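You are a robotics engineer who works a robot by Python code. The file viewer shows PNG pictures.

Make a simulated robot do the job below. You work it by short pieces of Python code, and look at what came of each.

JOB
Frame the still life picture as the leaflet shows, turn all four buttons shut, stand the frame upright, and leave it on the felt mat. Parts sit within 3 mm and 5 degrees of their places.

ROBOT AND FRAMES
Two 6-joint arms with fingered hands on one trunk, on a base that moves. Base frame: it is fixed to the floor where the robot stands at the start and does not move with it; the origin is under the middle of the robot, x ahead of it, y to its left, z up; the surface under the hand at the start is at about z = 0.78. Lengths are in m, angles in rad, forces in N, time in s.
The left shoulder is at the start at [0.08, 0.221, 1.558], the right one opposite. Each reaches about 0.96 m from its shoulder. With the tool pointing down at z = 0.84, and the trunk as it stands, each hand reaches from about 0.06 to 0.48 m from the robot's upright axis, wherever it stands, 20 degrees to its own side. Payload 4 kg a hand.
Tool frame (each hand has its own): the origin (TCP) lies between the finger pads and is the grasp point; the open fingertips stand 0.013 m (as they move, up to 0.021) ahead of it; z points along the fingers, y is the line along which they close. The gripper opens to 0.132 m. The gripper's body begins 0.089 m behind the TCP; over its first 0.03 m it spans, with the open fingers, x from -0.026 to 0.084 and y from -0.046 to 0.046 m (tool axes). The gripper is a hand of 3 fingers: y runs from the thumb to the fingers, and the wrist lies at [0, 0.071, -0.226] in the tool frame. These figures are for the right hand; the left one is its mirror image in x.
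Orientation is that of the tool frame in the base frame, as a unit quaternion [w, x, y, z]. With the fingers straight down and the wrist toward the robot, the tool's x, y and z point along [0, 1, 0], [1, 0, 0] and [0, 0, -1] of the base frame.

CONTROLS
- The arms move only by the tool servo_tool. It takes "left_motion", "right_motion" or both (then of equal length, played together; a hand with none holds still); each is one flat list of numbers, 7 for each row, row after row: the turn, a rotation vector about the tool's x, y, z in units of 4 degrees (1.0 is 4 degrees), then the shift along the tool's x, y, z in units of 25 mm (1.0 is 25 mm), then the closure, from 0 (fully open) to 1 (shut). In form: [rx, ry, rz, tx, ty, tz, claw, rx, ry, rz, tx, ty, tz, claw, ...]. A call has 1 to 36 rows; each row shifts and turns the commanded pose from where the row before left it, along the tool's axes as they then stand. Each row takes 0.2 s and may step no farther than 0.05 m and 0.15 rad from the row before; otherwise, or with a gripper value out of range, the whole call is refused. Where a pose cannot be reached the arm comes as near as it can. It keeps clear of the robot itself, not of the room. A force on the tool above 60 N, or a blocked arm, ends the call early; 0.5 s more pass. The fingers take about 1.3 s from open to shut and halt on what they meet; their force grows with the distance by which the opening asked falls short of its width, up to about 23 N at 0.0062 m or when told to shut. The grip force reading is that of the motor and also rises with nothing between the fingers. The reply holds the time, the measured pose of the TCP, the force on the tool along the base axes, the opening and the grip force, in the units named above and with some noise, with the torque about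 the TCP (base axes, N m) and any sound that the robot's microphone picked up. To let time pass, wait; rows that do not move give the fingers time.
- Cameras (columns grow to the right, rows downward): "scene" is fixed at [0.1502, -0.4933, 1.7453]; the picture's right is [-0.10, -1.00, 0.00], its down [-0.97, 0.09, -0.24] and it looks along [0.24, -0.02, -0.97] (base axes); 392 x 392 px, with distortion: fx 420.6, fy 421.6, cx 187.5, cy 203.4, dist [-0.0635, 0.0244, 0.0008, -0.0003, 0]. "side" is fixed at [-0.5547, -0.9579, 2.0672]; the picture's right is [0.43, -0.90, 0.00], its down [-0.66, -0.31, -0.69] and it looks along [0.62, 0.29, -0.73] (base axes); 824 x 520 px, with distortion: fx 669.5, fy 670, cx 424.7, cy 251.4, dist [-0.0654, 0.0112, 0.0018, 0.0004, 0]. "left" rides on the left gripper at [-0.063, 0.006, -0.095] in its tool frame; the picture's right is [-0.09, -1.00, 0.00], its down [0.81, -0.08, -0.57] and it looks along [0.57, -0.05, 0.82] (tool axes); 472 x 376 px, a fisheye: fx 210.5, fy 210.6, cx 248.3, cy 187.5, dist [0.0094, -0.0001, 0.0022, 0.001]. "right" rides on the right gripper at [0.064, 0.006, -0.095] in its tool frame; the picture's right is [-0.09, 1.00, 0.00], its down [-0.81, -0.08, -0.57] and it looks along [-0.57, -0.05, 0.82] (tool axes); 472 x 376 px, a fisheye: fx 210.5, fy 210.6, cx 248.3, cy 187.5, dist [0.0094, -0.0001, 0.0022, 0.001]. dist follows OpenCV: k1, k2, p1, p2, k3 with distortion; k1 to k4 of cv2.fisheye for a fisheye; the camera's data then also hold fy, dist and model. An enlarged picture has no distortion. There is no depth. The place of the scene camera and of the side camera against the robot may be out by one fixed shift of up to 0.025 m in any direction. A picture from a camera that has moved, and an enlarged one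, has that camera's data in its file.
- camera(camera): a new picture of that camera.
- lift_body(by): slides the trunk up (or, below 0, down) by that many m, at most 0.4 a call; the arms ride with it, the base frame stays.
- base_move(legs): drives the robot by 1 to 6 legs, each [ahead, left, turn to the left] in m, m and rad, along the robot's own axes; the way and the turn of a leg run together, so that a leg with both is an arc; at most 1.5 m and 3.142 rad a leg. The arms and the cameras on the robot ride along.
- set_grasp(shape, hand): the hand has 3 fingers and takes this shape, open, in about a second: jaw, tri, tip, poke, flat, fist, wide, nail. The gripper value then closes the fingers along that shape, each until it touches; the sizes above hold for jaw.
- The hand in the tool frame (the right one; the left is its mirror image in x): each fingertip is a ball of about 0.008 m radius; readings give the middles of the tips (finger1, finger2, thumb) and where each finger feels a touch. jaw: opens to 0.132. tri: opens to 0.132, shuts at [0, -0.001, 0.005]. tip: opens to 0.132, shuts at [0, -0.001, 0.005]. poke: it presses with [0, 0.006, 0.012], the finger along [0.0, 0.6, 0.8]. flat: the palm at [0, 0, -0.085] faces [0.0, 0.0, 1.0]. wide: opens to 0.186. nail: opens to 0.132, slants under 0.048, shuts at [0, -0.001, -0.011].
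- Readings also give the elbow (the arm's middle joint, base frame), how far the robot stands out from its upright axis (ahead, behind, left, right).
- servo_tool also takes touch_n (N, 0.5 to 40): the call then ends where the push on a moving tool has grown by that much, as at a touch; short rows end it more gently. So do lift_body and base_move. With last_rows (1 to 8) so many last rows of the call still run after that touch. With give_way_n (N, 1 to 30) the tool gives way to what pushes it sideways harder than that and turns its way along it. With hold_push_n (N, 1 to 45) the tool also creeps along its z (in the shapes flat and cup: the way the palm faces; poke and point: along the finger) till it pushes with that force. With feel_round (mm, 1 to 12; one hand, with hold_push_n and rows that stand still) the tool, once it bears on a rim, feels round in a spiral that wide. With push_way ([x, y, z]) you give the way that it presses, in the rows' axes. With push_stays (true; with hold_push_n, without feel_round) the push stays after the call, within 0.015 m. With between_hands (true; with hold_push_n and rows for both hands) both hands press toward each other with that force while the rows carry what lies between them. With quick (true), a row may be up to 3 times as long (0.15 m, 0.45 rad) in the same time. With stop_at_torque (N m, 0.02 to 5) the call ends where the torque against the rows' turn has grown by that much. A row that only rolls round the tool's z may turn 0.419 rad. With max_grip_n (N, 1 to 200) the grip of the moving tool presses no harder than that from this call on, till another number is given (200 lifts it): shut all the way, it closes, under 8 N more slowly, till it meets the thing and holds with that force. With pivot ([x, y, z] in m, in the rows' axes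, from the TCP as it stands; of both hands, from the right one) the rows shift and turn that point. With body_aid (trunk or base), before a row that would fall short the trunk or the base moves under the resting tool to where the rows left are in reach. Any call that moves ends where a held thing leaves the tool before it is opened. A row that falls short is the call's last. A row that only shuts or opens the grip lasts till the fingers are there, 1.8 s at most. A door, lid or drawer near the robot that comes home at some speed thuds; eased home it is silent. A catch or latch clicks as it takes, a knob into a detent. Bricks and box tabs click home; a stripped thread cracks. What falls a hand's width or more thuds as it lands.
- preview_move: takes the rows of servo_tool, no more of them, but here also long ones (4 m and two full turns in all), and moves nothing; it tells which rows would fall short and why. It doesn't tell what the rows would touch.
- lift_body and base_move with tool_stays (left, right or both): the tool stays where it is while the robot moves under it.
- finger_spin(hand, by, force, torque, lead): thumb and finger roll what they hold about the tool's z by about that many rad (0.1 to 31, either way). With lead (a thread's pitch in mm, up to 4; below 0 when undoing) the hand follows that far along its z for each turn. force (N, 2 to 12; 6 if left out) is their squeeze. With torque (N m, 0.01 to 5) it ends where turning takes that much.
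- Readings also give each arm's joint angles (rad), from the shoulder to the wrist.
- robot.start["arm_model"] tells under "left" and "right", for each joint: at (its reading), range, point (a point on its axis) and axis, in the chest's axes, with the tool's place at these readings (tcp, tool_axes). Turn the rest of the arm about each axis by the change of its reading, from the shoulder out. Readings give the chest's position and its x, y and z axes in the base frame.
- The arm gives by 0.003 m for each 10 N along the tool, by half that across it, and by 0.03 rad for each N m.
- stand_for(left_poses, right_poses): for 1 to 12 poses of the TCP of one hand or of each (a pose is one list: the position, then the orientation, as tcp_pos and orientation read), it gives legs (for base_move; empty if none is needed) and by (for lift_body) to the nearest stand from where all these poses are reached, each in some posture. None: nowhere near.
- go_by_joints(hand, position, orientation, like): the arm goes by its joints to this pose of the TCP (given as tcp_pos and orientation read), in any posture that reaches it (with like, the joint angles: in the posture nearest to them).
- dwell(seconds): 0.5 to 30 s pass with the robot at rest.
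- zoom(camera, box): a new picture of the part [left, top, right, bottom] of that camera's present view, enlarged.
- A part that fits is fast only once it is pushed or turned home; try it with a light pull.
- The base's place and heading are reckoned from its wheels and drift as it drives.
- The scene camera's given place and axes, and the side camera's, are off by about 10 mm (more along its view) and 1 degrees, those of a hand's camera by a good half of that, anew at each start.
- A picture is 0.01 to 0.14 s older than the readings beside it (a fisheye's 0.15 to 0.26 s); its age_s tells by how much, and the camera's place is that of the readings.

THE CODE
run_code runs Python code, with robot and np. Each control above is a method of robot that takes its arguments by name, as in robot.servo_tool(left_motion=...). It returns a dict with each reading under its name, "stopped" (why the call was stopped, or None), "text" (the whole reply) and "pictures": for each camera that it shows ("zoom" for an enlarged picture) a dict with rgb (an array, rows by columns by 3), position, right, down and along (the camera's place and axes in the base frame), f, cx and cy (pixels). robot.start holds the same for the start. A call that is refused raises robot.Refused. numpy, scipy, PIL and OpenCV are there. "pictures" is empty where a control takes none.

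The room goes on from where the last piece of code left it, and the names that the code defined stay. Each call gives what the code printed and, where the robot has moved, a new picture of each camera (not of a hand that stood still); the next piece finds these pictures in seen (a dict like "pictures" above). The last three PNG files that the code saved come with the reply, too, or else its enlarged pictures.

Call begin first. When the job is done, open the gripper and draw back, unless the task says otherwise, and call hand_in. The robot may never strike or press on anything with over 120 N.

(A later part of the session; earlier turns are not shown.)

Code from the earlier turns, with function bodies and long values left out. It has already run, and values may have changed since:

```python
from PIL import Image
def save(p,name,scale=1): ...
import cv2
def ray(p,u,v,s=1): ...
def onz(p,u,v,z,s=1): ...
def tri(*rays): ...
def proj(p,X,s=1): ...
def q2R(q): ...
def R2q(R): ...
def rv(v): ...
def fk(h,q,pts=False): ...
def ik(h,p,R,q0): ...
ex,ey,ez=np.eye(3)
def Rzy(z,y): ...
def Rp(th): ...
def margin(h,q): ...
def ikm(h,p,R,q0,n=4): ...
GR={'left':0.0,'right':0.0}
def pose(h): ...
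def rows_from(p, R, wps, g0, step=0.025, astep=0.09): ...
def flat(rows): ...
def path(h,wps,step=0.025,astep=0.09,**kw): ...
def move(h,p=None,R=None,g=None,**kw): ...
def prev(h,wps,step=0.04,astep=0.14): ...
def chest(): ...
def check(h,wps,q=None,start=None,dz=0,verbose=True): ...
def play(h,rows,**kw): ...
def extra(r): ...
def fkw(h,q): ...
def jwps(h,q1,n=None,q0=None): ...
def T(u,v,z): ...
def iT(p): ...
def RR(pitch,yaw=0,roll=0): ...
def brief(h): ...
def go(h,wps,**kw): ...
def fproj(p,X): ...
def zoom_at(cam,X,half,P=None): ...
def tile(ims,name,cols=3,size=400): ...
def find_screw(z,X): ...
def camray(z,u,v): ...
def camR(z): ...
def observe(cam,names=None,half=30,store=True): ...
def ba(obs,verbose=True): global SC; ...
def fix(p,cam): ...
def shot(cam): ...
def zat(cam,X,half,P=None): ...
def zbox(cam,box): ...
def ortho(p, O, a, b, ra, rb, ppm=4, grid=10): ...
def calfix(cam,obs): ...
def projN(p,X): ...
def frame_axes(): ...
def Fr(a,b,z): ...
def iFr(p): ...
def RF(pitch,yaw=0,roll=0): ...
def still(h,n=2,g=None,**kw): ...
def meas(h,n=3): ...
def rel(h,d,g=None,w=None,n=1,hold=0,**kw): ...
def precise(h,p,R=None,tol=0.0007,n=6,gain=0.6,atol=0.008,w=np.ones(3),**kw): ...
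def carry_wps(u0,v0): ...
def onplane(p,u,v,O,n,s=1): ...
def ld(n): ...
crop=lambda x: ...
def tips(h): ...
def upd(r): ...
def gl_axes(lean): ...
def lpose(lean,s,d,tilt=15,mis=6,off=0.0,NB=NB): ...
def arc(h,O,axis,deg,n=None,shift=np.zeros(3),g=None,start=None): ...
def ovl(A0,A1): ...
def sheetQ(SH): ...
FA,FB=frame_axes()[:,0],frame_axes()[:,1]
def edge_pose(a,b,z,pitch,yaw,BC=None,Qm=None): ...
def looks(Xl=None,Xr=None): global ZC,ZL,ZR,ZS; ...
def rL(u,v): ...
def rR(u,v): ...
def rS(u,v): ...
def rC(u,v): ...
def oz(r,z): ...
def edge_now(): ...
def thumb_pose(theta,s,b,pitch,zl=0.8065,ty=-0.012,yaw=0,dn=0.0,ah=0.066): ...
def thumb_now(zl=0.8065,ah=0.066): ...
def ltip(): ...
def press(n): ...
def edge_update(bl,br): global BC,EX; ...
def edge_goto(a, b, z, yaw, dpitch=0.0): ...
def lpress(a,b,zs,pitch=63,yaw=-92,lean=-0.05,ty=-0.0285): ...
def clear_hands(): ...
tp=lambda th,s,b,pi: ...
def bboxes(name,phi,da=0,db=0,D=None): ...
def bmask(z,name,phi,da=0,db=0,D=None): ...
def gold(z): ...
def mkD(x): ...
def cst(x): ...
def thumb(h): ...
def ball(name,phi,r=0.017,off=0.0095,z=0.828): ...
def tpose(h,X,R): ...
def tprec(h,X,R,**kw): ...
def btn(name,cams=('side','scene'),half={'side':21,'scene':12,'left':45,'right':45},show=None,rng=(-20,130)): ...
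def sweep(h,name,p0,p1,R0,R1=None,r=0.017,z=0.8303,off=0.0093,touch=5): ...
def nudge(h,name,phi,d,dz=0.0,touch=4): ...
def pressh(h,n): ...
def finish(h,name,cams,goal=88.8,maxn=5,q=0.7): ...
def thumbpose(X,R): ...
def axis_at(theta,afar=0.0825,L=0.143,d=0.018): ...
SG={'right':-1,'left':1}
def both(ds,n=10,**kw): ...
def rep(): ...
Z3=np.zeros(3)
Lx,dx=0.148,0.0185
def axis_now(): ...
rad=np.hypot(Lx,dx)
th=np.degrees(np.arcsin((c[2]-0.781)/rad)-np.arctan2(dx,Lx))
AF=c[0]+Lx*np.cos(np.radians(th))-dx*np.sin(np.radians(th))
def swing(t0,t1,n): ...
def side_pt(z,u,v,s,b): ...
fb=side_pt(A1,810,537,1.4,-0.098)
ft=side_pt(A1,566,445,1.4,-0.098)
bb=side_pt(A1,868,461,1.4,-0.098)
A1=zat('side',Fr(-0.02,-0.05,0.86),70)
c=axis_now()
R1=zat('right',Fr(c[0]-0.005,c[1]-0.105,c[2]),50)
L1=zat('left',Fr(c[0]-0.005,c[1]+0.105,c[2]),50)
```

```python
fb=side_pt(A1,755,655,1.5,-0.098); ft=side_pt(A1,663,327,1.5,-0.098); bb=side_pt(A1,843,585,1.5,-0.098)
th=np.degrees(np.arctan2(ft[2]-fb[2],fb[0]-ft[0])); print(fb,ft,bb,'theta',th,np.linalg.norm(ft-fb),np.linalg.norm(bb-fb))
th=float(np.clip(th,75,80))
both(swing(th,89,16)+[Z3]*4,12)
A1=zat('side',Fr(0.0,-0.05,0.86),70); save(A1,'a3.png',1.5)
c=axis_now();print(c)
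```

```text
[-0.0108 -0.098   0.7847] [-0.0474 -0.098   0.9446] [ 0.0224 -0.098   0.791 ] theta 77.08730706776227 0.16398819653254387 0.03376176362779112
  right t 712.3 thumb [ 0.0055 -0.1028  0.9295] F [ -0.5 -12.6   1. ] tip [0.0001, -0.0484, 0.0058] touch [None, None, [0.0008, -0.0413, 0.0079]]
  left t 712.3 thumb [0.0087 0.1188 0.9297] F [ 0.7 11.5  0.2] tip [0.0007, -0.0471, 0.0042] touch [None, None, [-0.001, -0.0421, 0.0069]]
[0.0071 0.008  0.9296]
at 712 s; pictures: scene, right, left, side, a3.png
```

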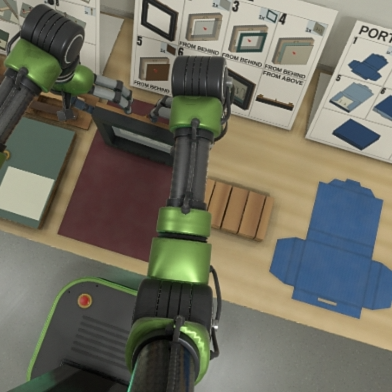

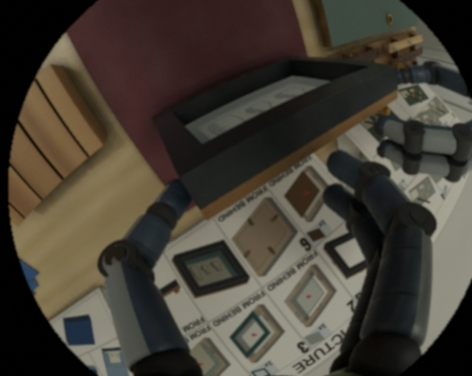

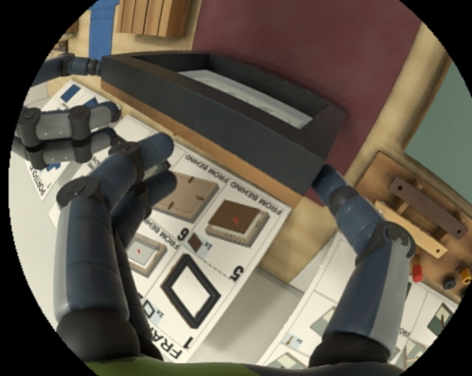

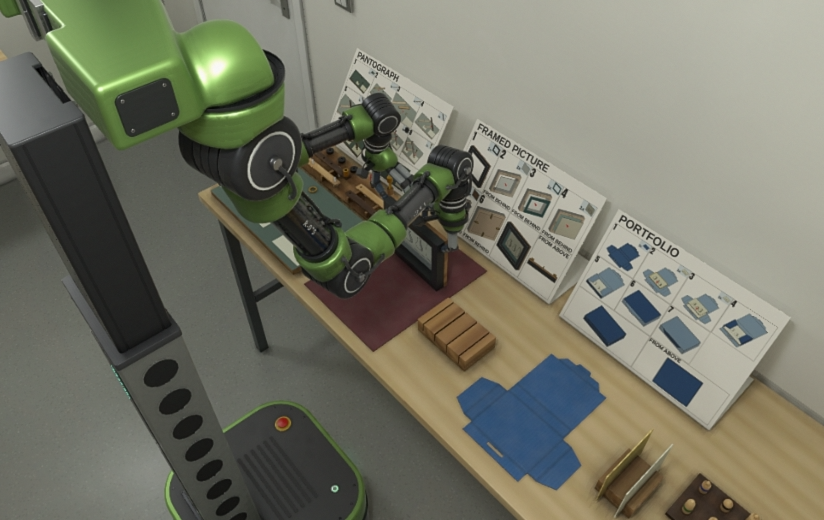

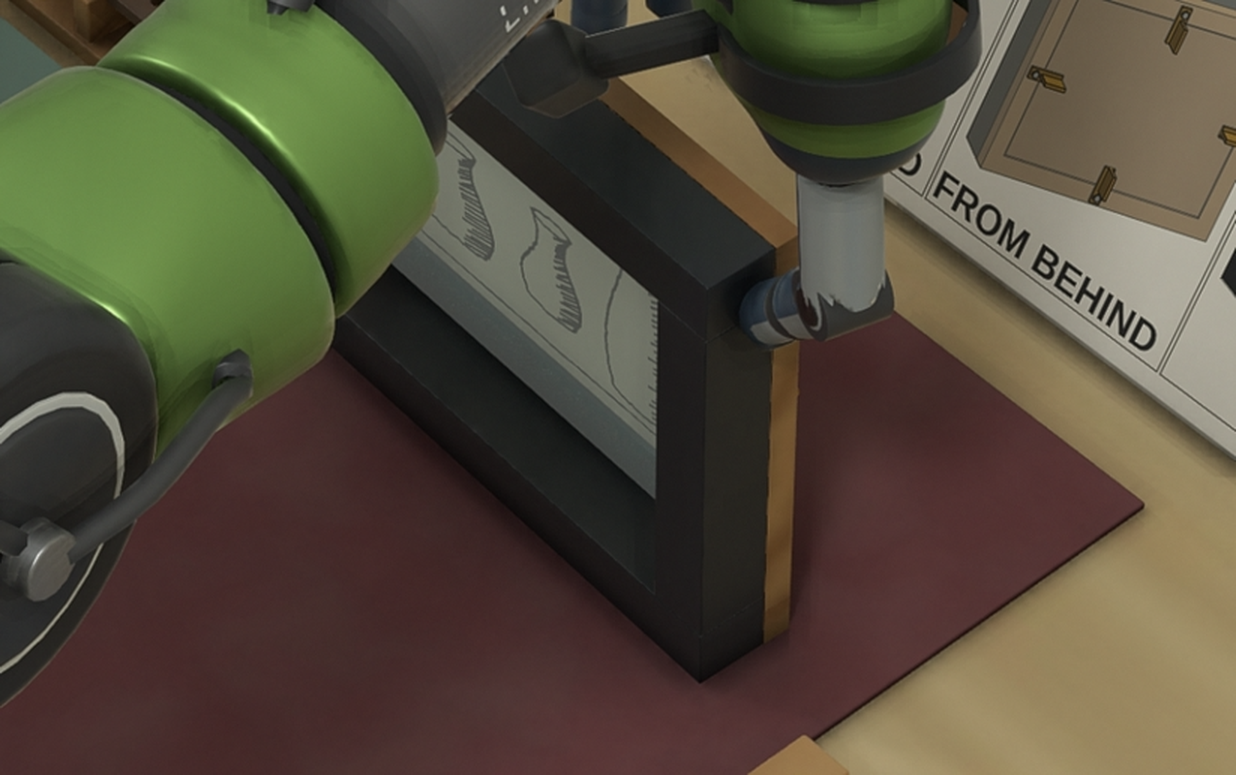

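```python
fb=side_pt(A1,700,683,1.5,-0.097); ft=side_pt(A1,708,290,1.5,-0.097); bb=side_pt(A1,789,630,1.5,-0.097)
th=np.degrees(np.arctan2(ft[2]-fb[2],fb[0]-ft[0])); print(fb,ft,bb,'theta',th)
assert abs(th-90)<2.5
both([Z3]*6,5)
def apart(d,n,hold=2):
    m={}
    for h in ('right','left'):
        p,R=pose(h); m[h+'_motion']=flat([[0,0,0]+list(R.T@(SG[h]*FB*d/n)/0.025)+[GR[h]]]*n+[[0]*6+[GR[h]]]*hold)
    r=upd(robot.servo_tool(**m)); print(r['stopped'],extra(r)); rep(); return r
apart(0.006,10)
A2=zat('side',Fr(0.0,-0.05,0.86),70); save(A2,'a3.png',1.5)
Image.fromarray(ovl(A1,A2).astype(np.uint8)).save('a1.png')
```

```text
[-0.0103 -0.097   0.7833] [-0.0123 -0.097   0.9468] [ 0.024  -0.097   0.7815] theta 89.32501027635873
  right t 714.1 thumb [ 0.0066 -0.1052  0.9307] F [ 0.  -9.3 -0.9] tip [0.0003, -0.0469, 0.004] touch [None, None, [0.0006, -0.0391, 0.0079]]
  left t 714.1 thumb [0.0088 0.1203 0.9305] F [ 0.1  8.2 -0.2] tip [-0.0003, -0.0462, 0.0037] touch [None, None, [-0.0022, -0.0401, 0.0071]]
None []
  right t 716.7 thumb [ 0.0049 -0.1099  0.9307] F [-0.1 -0.1  0. ] tip [-0.0006, -0.0469, 0.0038] touch None
  left t 716.7 thumb [0.0079 0.1243 0.9305] F [0.1 0.1 0.4] tip [0.0003, -0.0472, 0.0046] touch None
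at 717 s; pictures: scene, right, left, side, a3.png, a1.png
```

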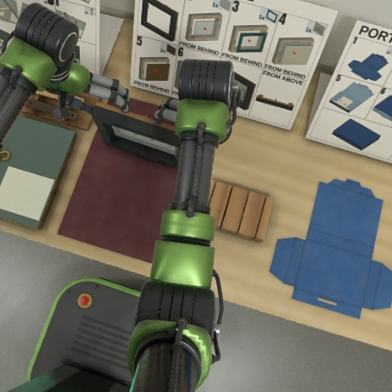

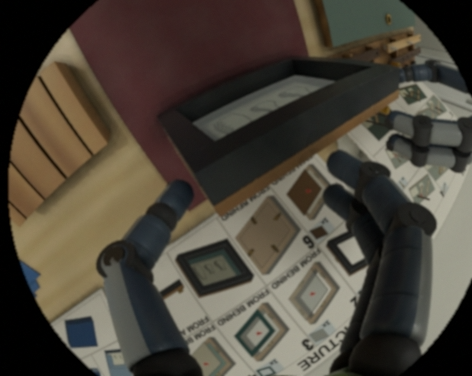

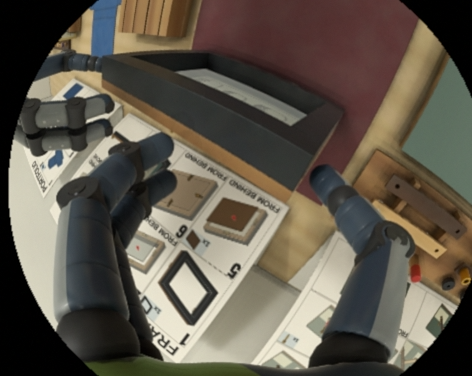

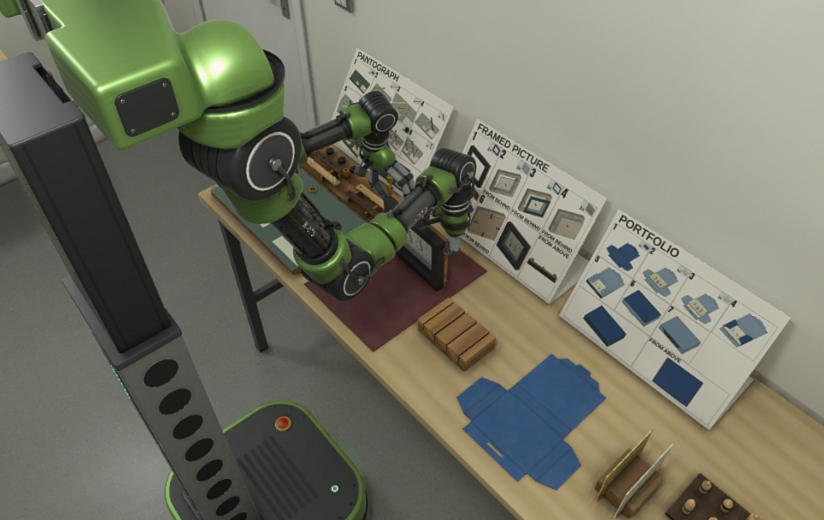

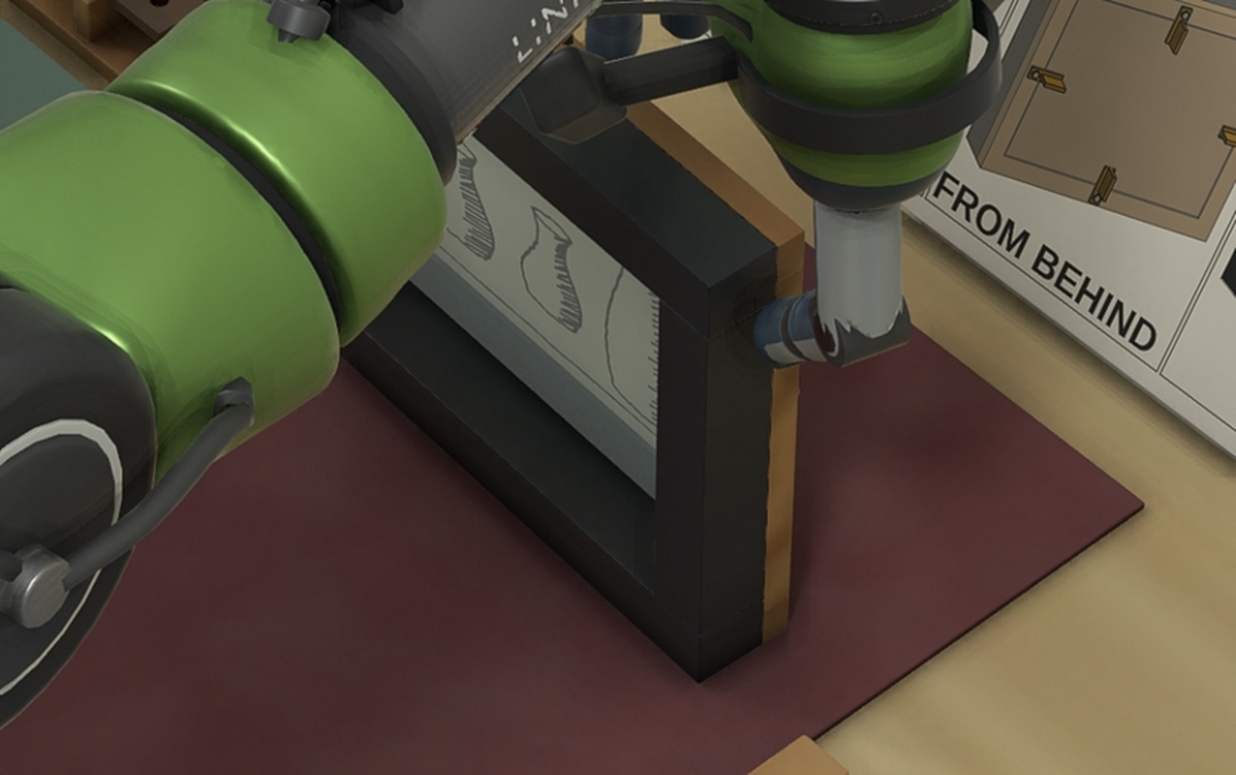

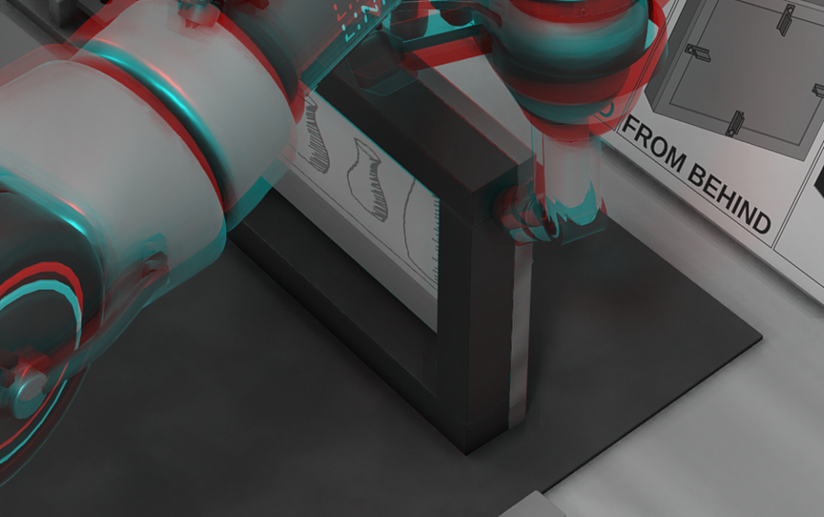

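```python
m={}
for h in ('right','left'):
    p,R=pose(h); ds=[SG[h]*FB*0.004+ez*0.001]*5+[SG[h]*FB*0.011+ez*0.0012]*10+[Z3]
    print(check(h,[(p+np.sum(ds,axis=0),R,None)])[0])
    m[h+'_motion']=flat([[0,0,0]+list(R.T@d/0.025)+[GR[h]] for d in ds])
r=upd(robot.servo_tool(**m)); print(r['stopped'],extra(r)); brief('right'); brief('left')
check('right',[(T(0.03,-0.25,0.96),RR(75,120),None),(T(0.06,-0.25,0.93),RR(80,165),None)])
A2=zat('side',Fr(0.0,0,0.86),80); save(A2,'a3.png',1.5)
C2=zat('scene',Fr(0.0,0.007,0.86),65); save(C2,'a2.png',3)
```

```text
chk right [ 0.426 -0.639  0.974] [ 0.08  0.26  0.    1.49 -0.17 -1.78 -1.45] err 0.0 margin 0.23 jump 0.07
True
  chk left [ 0.601 -0.258  0.975] [ 0.08  0.29  0.    1.45 -0.18 -1.76 -1.47] err 0.0 margin 0.24 jump 0.07
True
None []
right t 720.3 uvz [-0.0055 -0.2324  0.9749] z [ 0.118  0.487 -0.866] y [0.207 0.84  0.501] F [-0.7 -0.9 -0.3] T [-0.01 -0.03 -0.02] gap 0.0765 gf 0.1 q [ 0.08  0.26  0.    1.5  -0.18 -1.78 -1.44] stop None
left t 720.3 uvz [0.0019 0.1871 0.9748] z [ 0.108 -0.487 -0.867] y [ 0.181 -0.848  0.499] F [-0.7 -0.4  0.6] T [-0.03 -0.    0.01] gap 0.0759 gf 0.0 q [ 0.08  0.28  0.    1.47 -0.18 -1.76 -1.47] stop None
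  chk right [ 0.455 -0.669  0.96 ] [-0.    0.39  0.    1.28 -0.38 -1.45 -2.09] err 0.0 margin 0.27 jump 0.11
  chk right [ 0.482 -0.681  0.93 ] [-0.    0.41  0.    1.15 -0.15 -1.06 -2.84] err 0.0 margin 0.17 jump 0.14
at 720 s; pictures: scene, right, left, side, a3.png, a2.png
```

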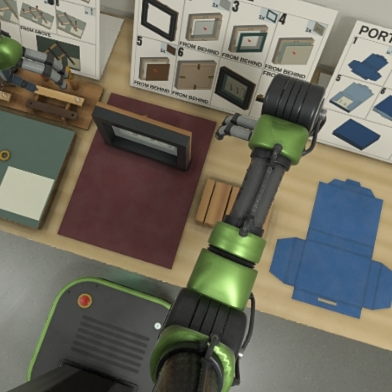

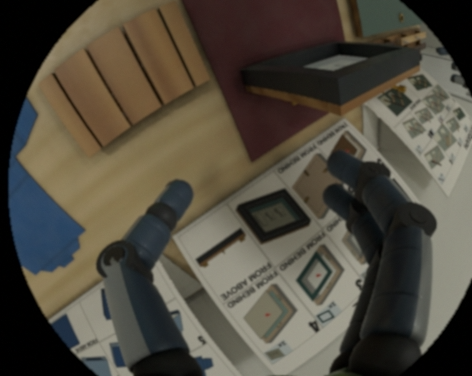

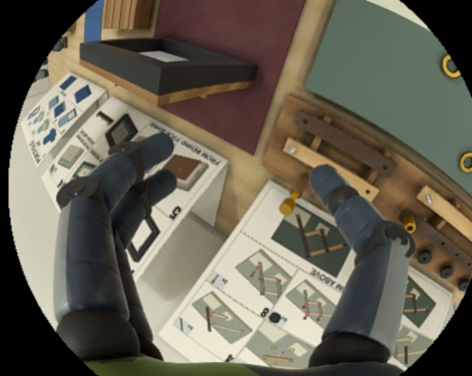

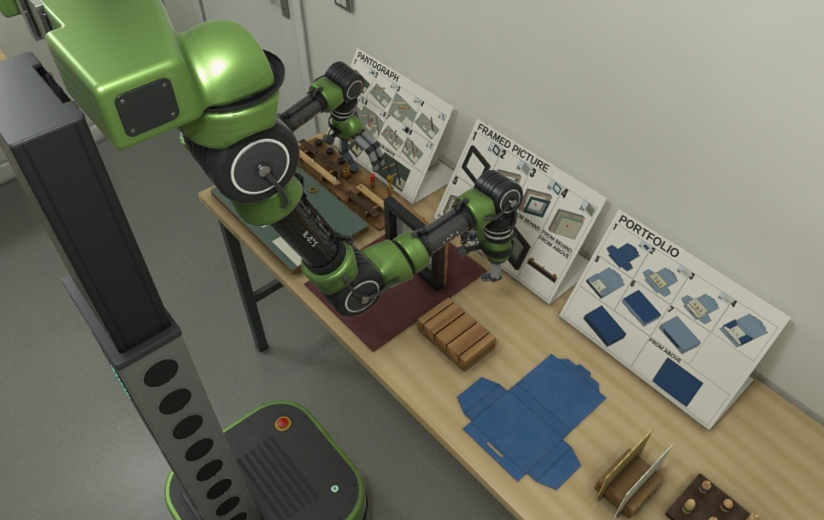

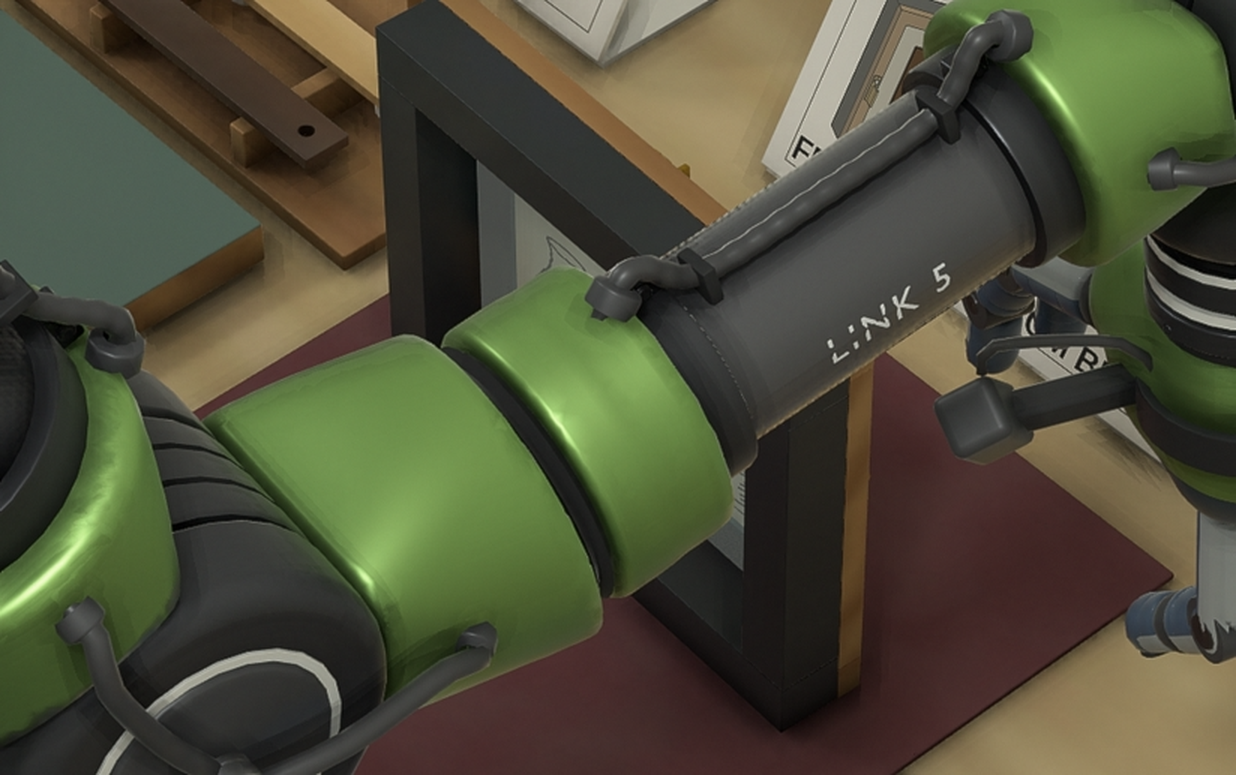

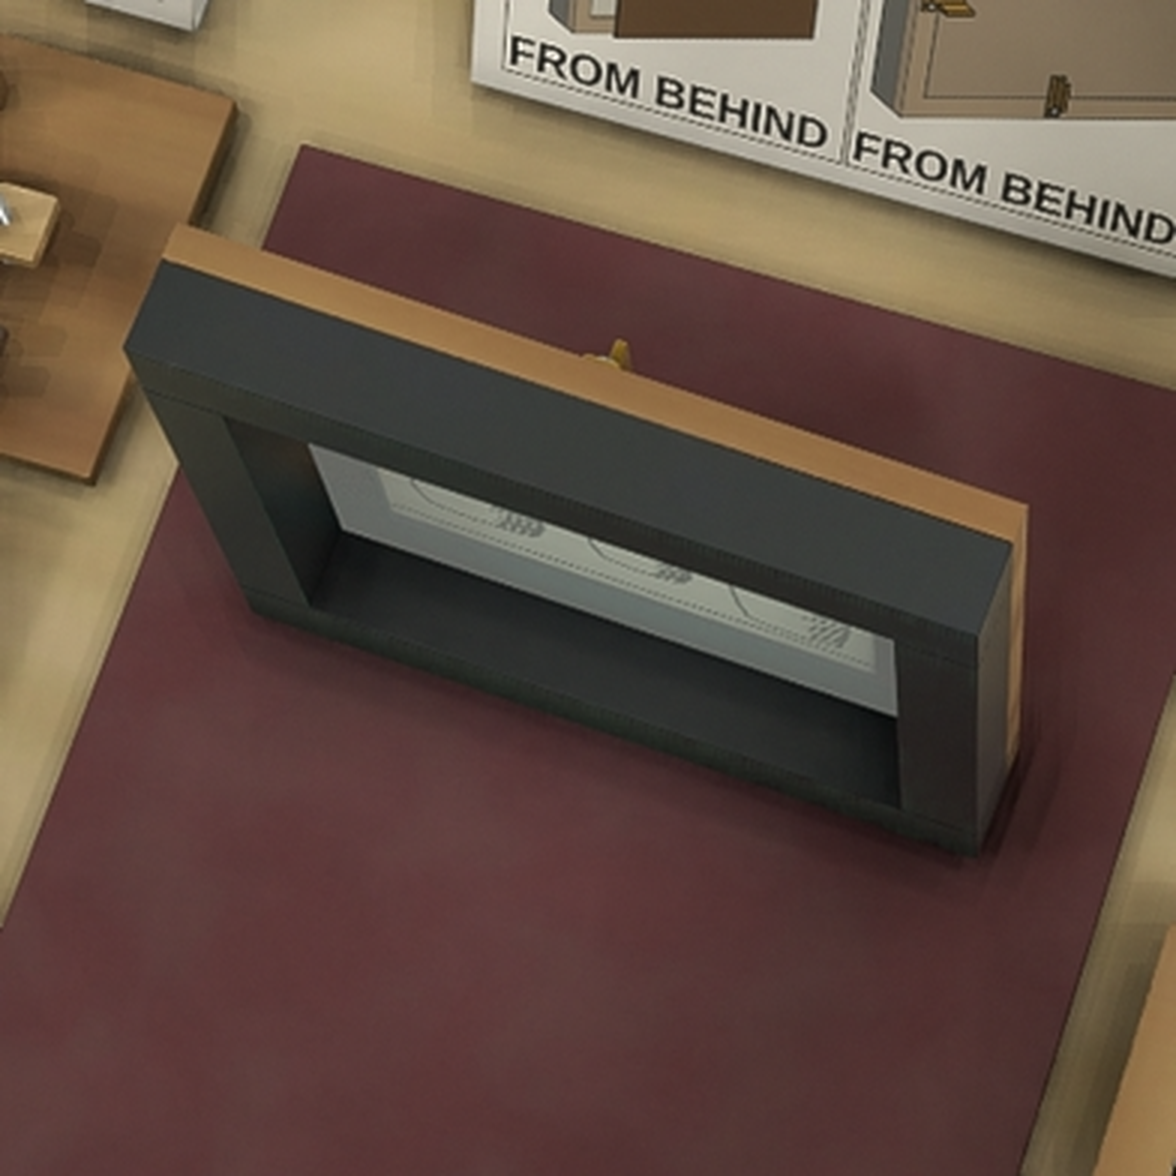

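```python
go('right',[(T(0.03,-0.255,0.965),RR(75,120),None),(T(0.075,-0.25,0.93),RR(78,165),None)],step=0.015,astep=0.09,touch_n=4)
B=zat('right',Fr(0.027,0.007,0.865),95); save(B,'a1.png',2.4)
for nm,X in [('N',Fr(0.027,0.007,0.9385)),('F',Fr(0.027,0.007,0.7885)),('L',Fr(0.027,0.1045,0.8635)),('R',Fr(0.027,-0.0905,0.8635))]: print(nm,proj(B,X,2.4))
```

```text
right t 725.1 uvz [ 0.0743 -0.2513  0.9291] z [-0.194  0.052 -0.98 ] y [-0.946  0.254  0.201] F [ 0.8  1.8 -0.5] T [-0.02  0.   -0.02] gap 0.0765 gf 0.1 q [ 0.    0.47  0.    1.07 -0.14 -1.06 -2.84] stop None
N [387.826  387.1368]
F [246.1901 170.306 ]
L [311.9297 326.3632]
R [289.0793 153.6436]
at 725 s; pictures: scene, right, side, a1.png
```

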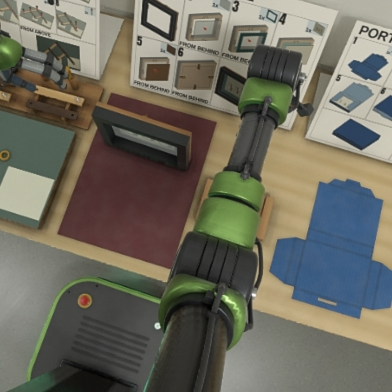

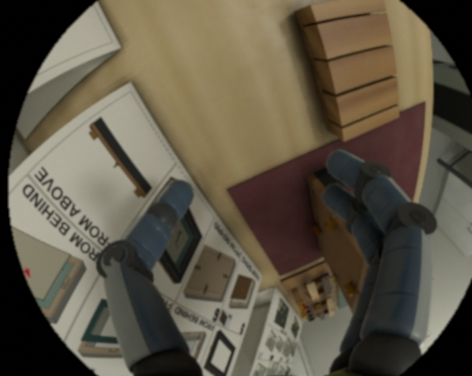

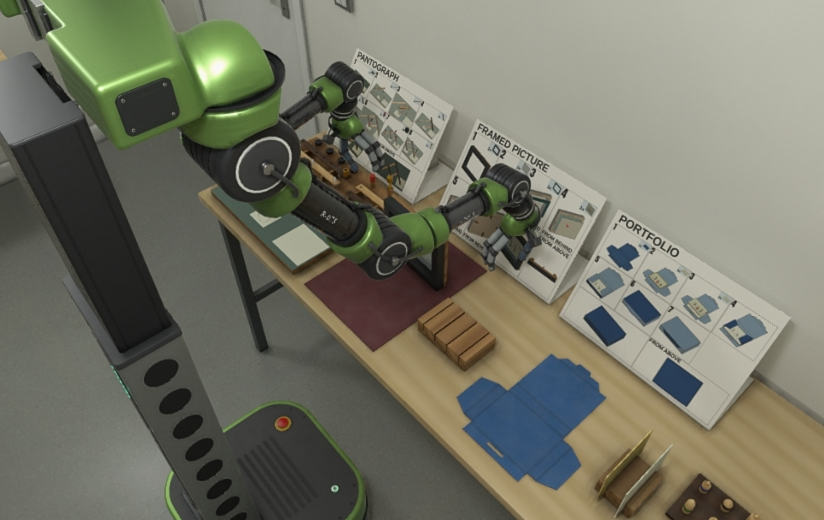

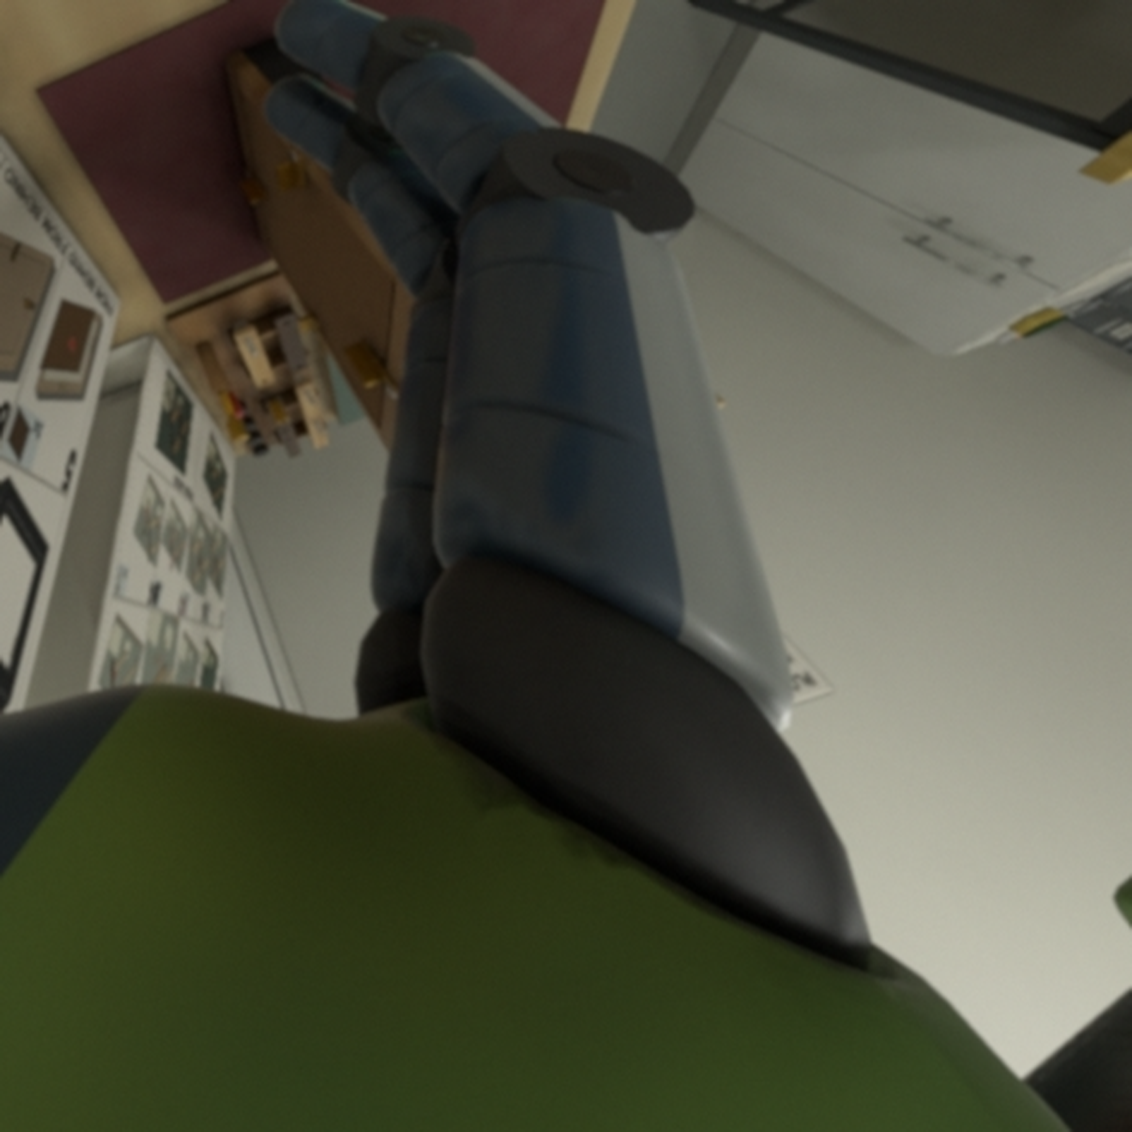

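```python
still('right',7,g=0.0,touch_n=4)
B=zbox('right',[290,165,400,305]); s=2.5
im=np.array(Image.fromarray(B['rgb'].astype(np.uint8)).resize((int(B['rgb'].shape[1]*s),int(B['rgb'].shape[0]*s)),Image.LANCZOS))
im=np.clip(im.astype(float)*1.7,0,255).astype(np.uint8)
Image.fromarray(im).save('a1.png')
def stood(X):
    a,b,z=iFr(X); yaw=-0.012
    return Fr(-0.0105+(z-0.7818)-yaw*(b+0.105)*1.0,b+0.008,0.7818+(0.0825-a))
for k in 'NFLR':
    for Bx in bboxes(k,90):
        P=np.array([proj(B,stood(X),s) for X in Bx]); h=cv2.convexHull(P.round().astype(np.int32)); cv2.polylines(im,[h],True,(0,255,255),1)
Image.fromarray(im).save('a2.png')
```

```text
at 727 s; pictures: scene, right, side, a1.png, a2.png
```

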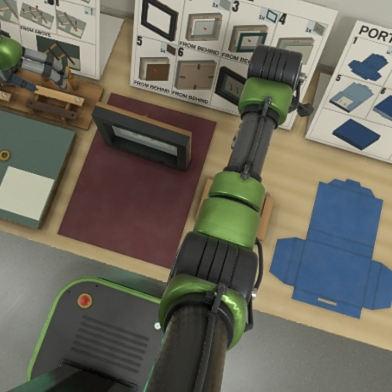

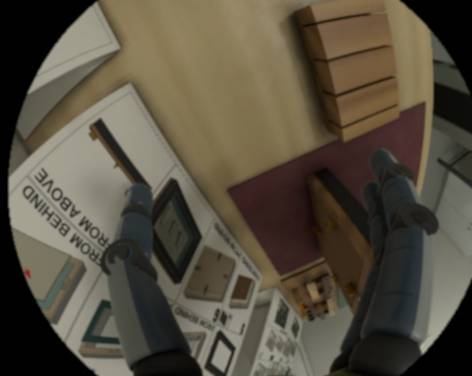

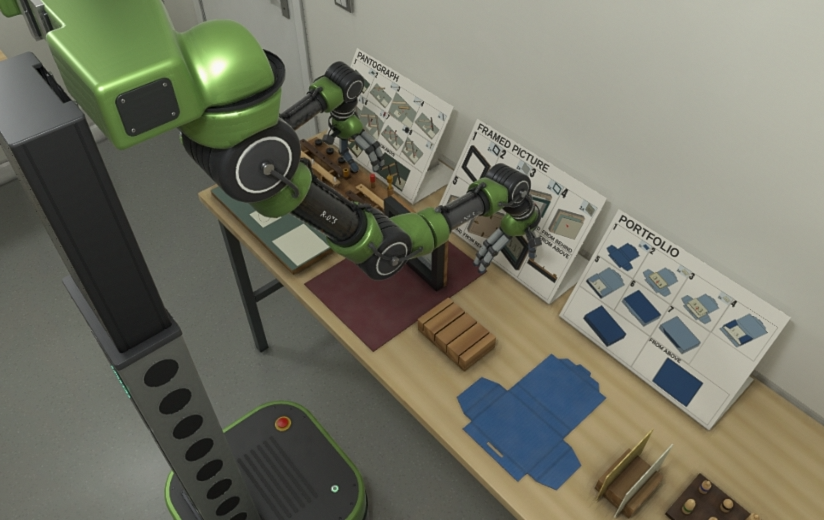

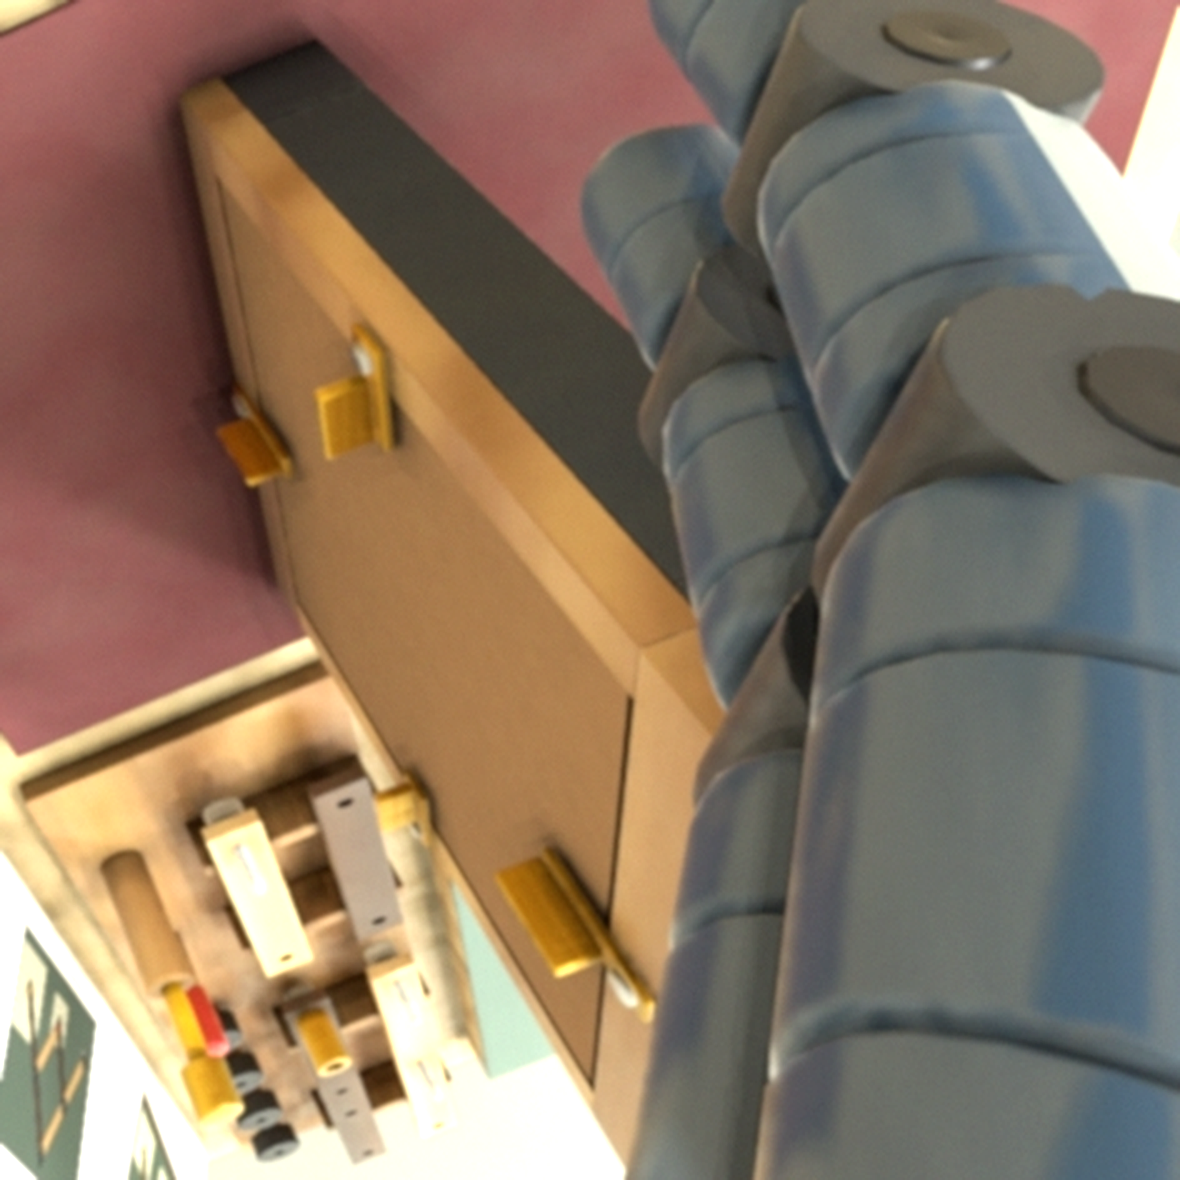

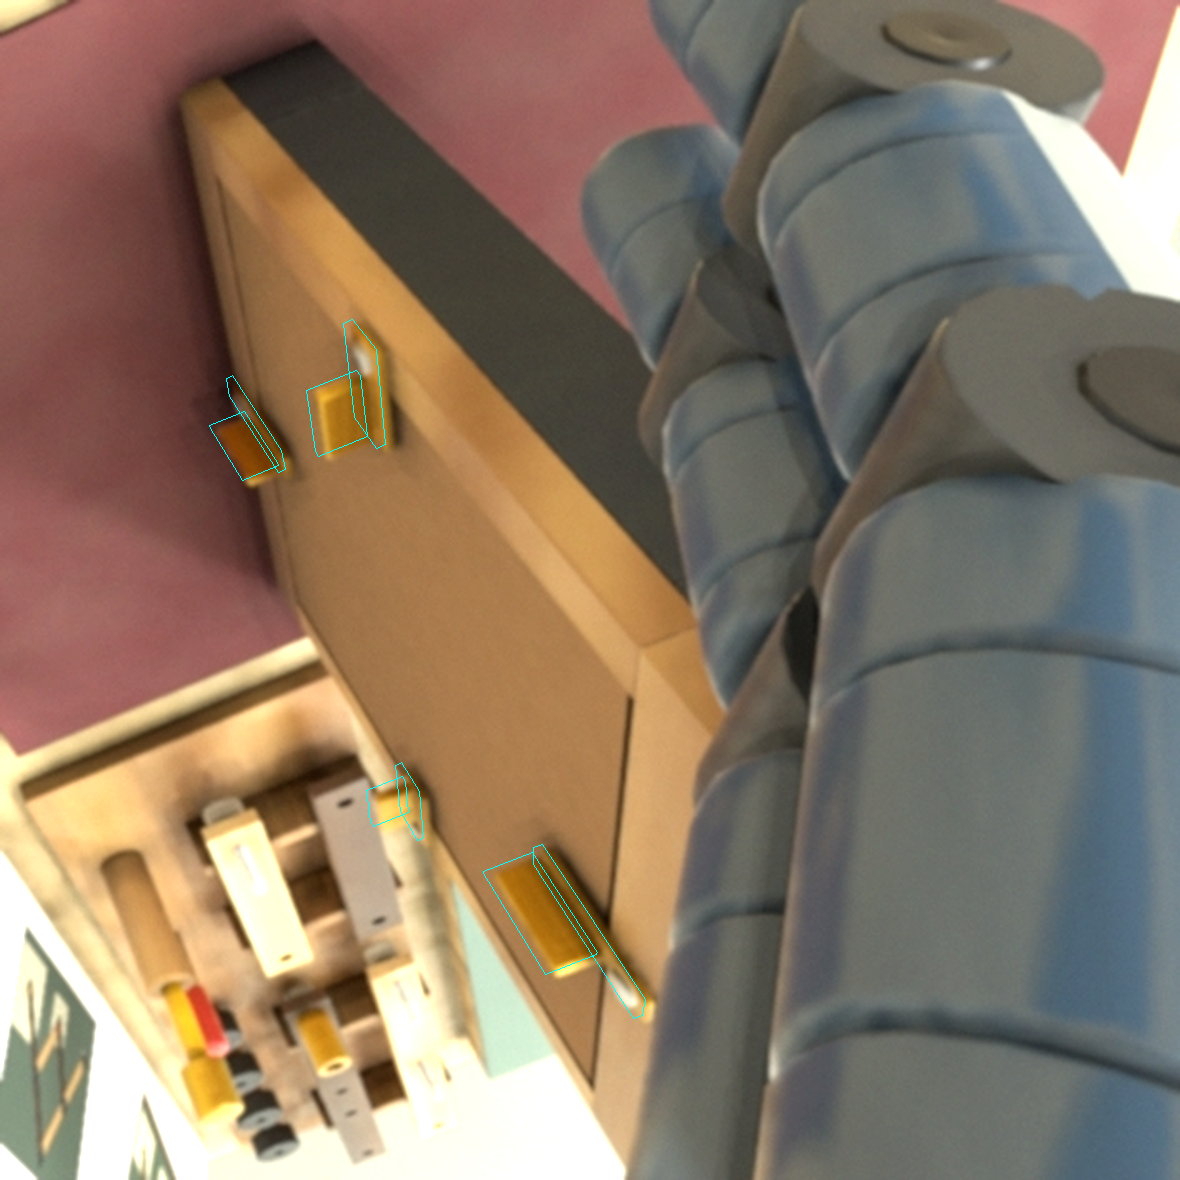

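```python
go('right',[(T(0.02,-0.28,0.965),RR(72,120),None),(T(-0.10,-0.30,0.98),RR(52,70),None),(T(-0.21,-0.27,0.99),RR(36,35),None)],step=0.02,astep=0.1)
go('left',[(T(-0.02,0.23,0.99),RR(54,-72),0.2),(T(-0.10,0.25,0.99),RR(50,-65),0.0),(T(-0.21,0.22,0.99),RR(36,-35),None)],step=0.02,astep=0.1)
r=upd(robot.dwell(seconds=5)); print(r['stopped'],extra(r))
A2=zat('side',Fr(0.0,0,0.86),80); save(A2,'a3.png',1.5)
F1=zat('left',Fr(0.0,0.007,0.865),70); save(F1,'a1.png',2)
F2=zat('right',Fr(0.0,0.007,0.865),70); save(F2,'a2.png',2)
```

```text
NOTE ["right hand out of reach, approached as far as the arm can: row 25 (row 25: the arm would meet the robot's body; short by 0.016 m and 0.087 rad)"]
STOPPED None
right t 732.9 uvz [-0.1931 -0.2744  0.9919] z [ 0.602  0.497 -0.625] y [0.473 0.409 0.781] F [0.9 0.4 0. ] T [-0.    0.01  0.  ] gap 0.1315 gf 0.0 q [ 0.52 -0.42  0.    2.14  0.18 -1.64 -1.2 ] stop None
NOTE ["left hand out of reach, approached as far as the arm can: row 14 (row 14: the arm would meet the robot's body; short by 0.018 m and 0.087 rad)"]
STOPPED None
left t 736.2 uvz [-0.192   0.2235  0.9901] z [ 0.604 -0.5   -0.621] y [ 0.473 -0.402  0.784] F [-0.2 -0.1  0.3] T [ 0.03 -0.01 -0.01] gap 0.1319 gf 0.1 q [ 0.51 -0.42  0.    2.13  0.19 -1.63 -1.18] stop None
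None []
at 741 s; pictures: scene, right, left, side, a3.png, a1.png, a2.png
```

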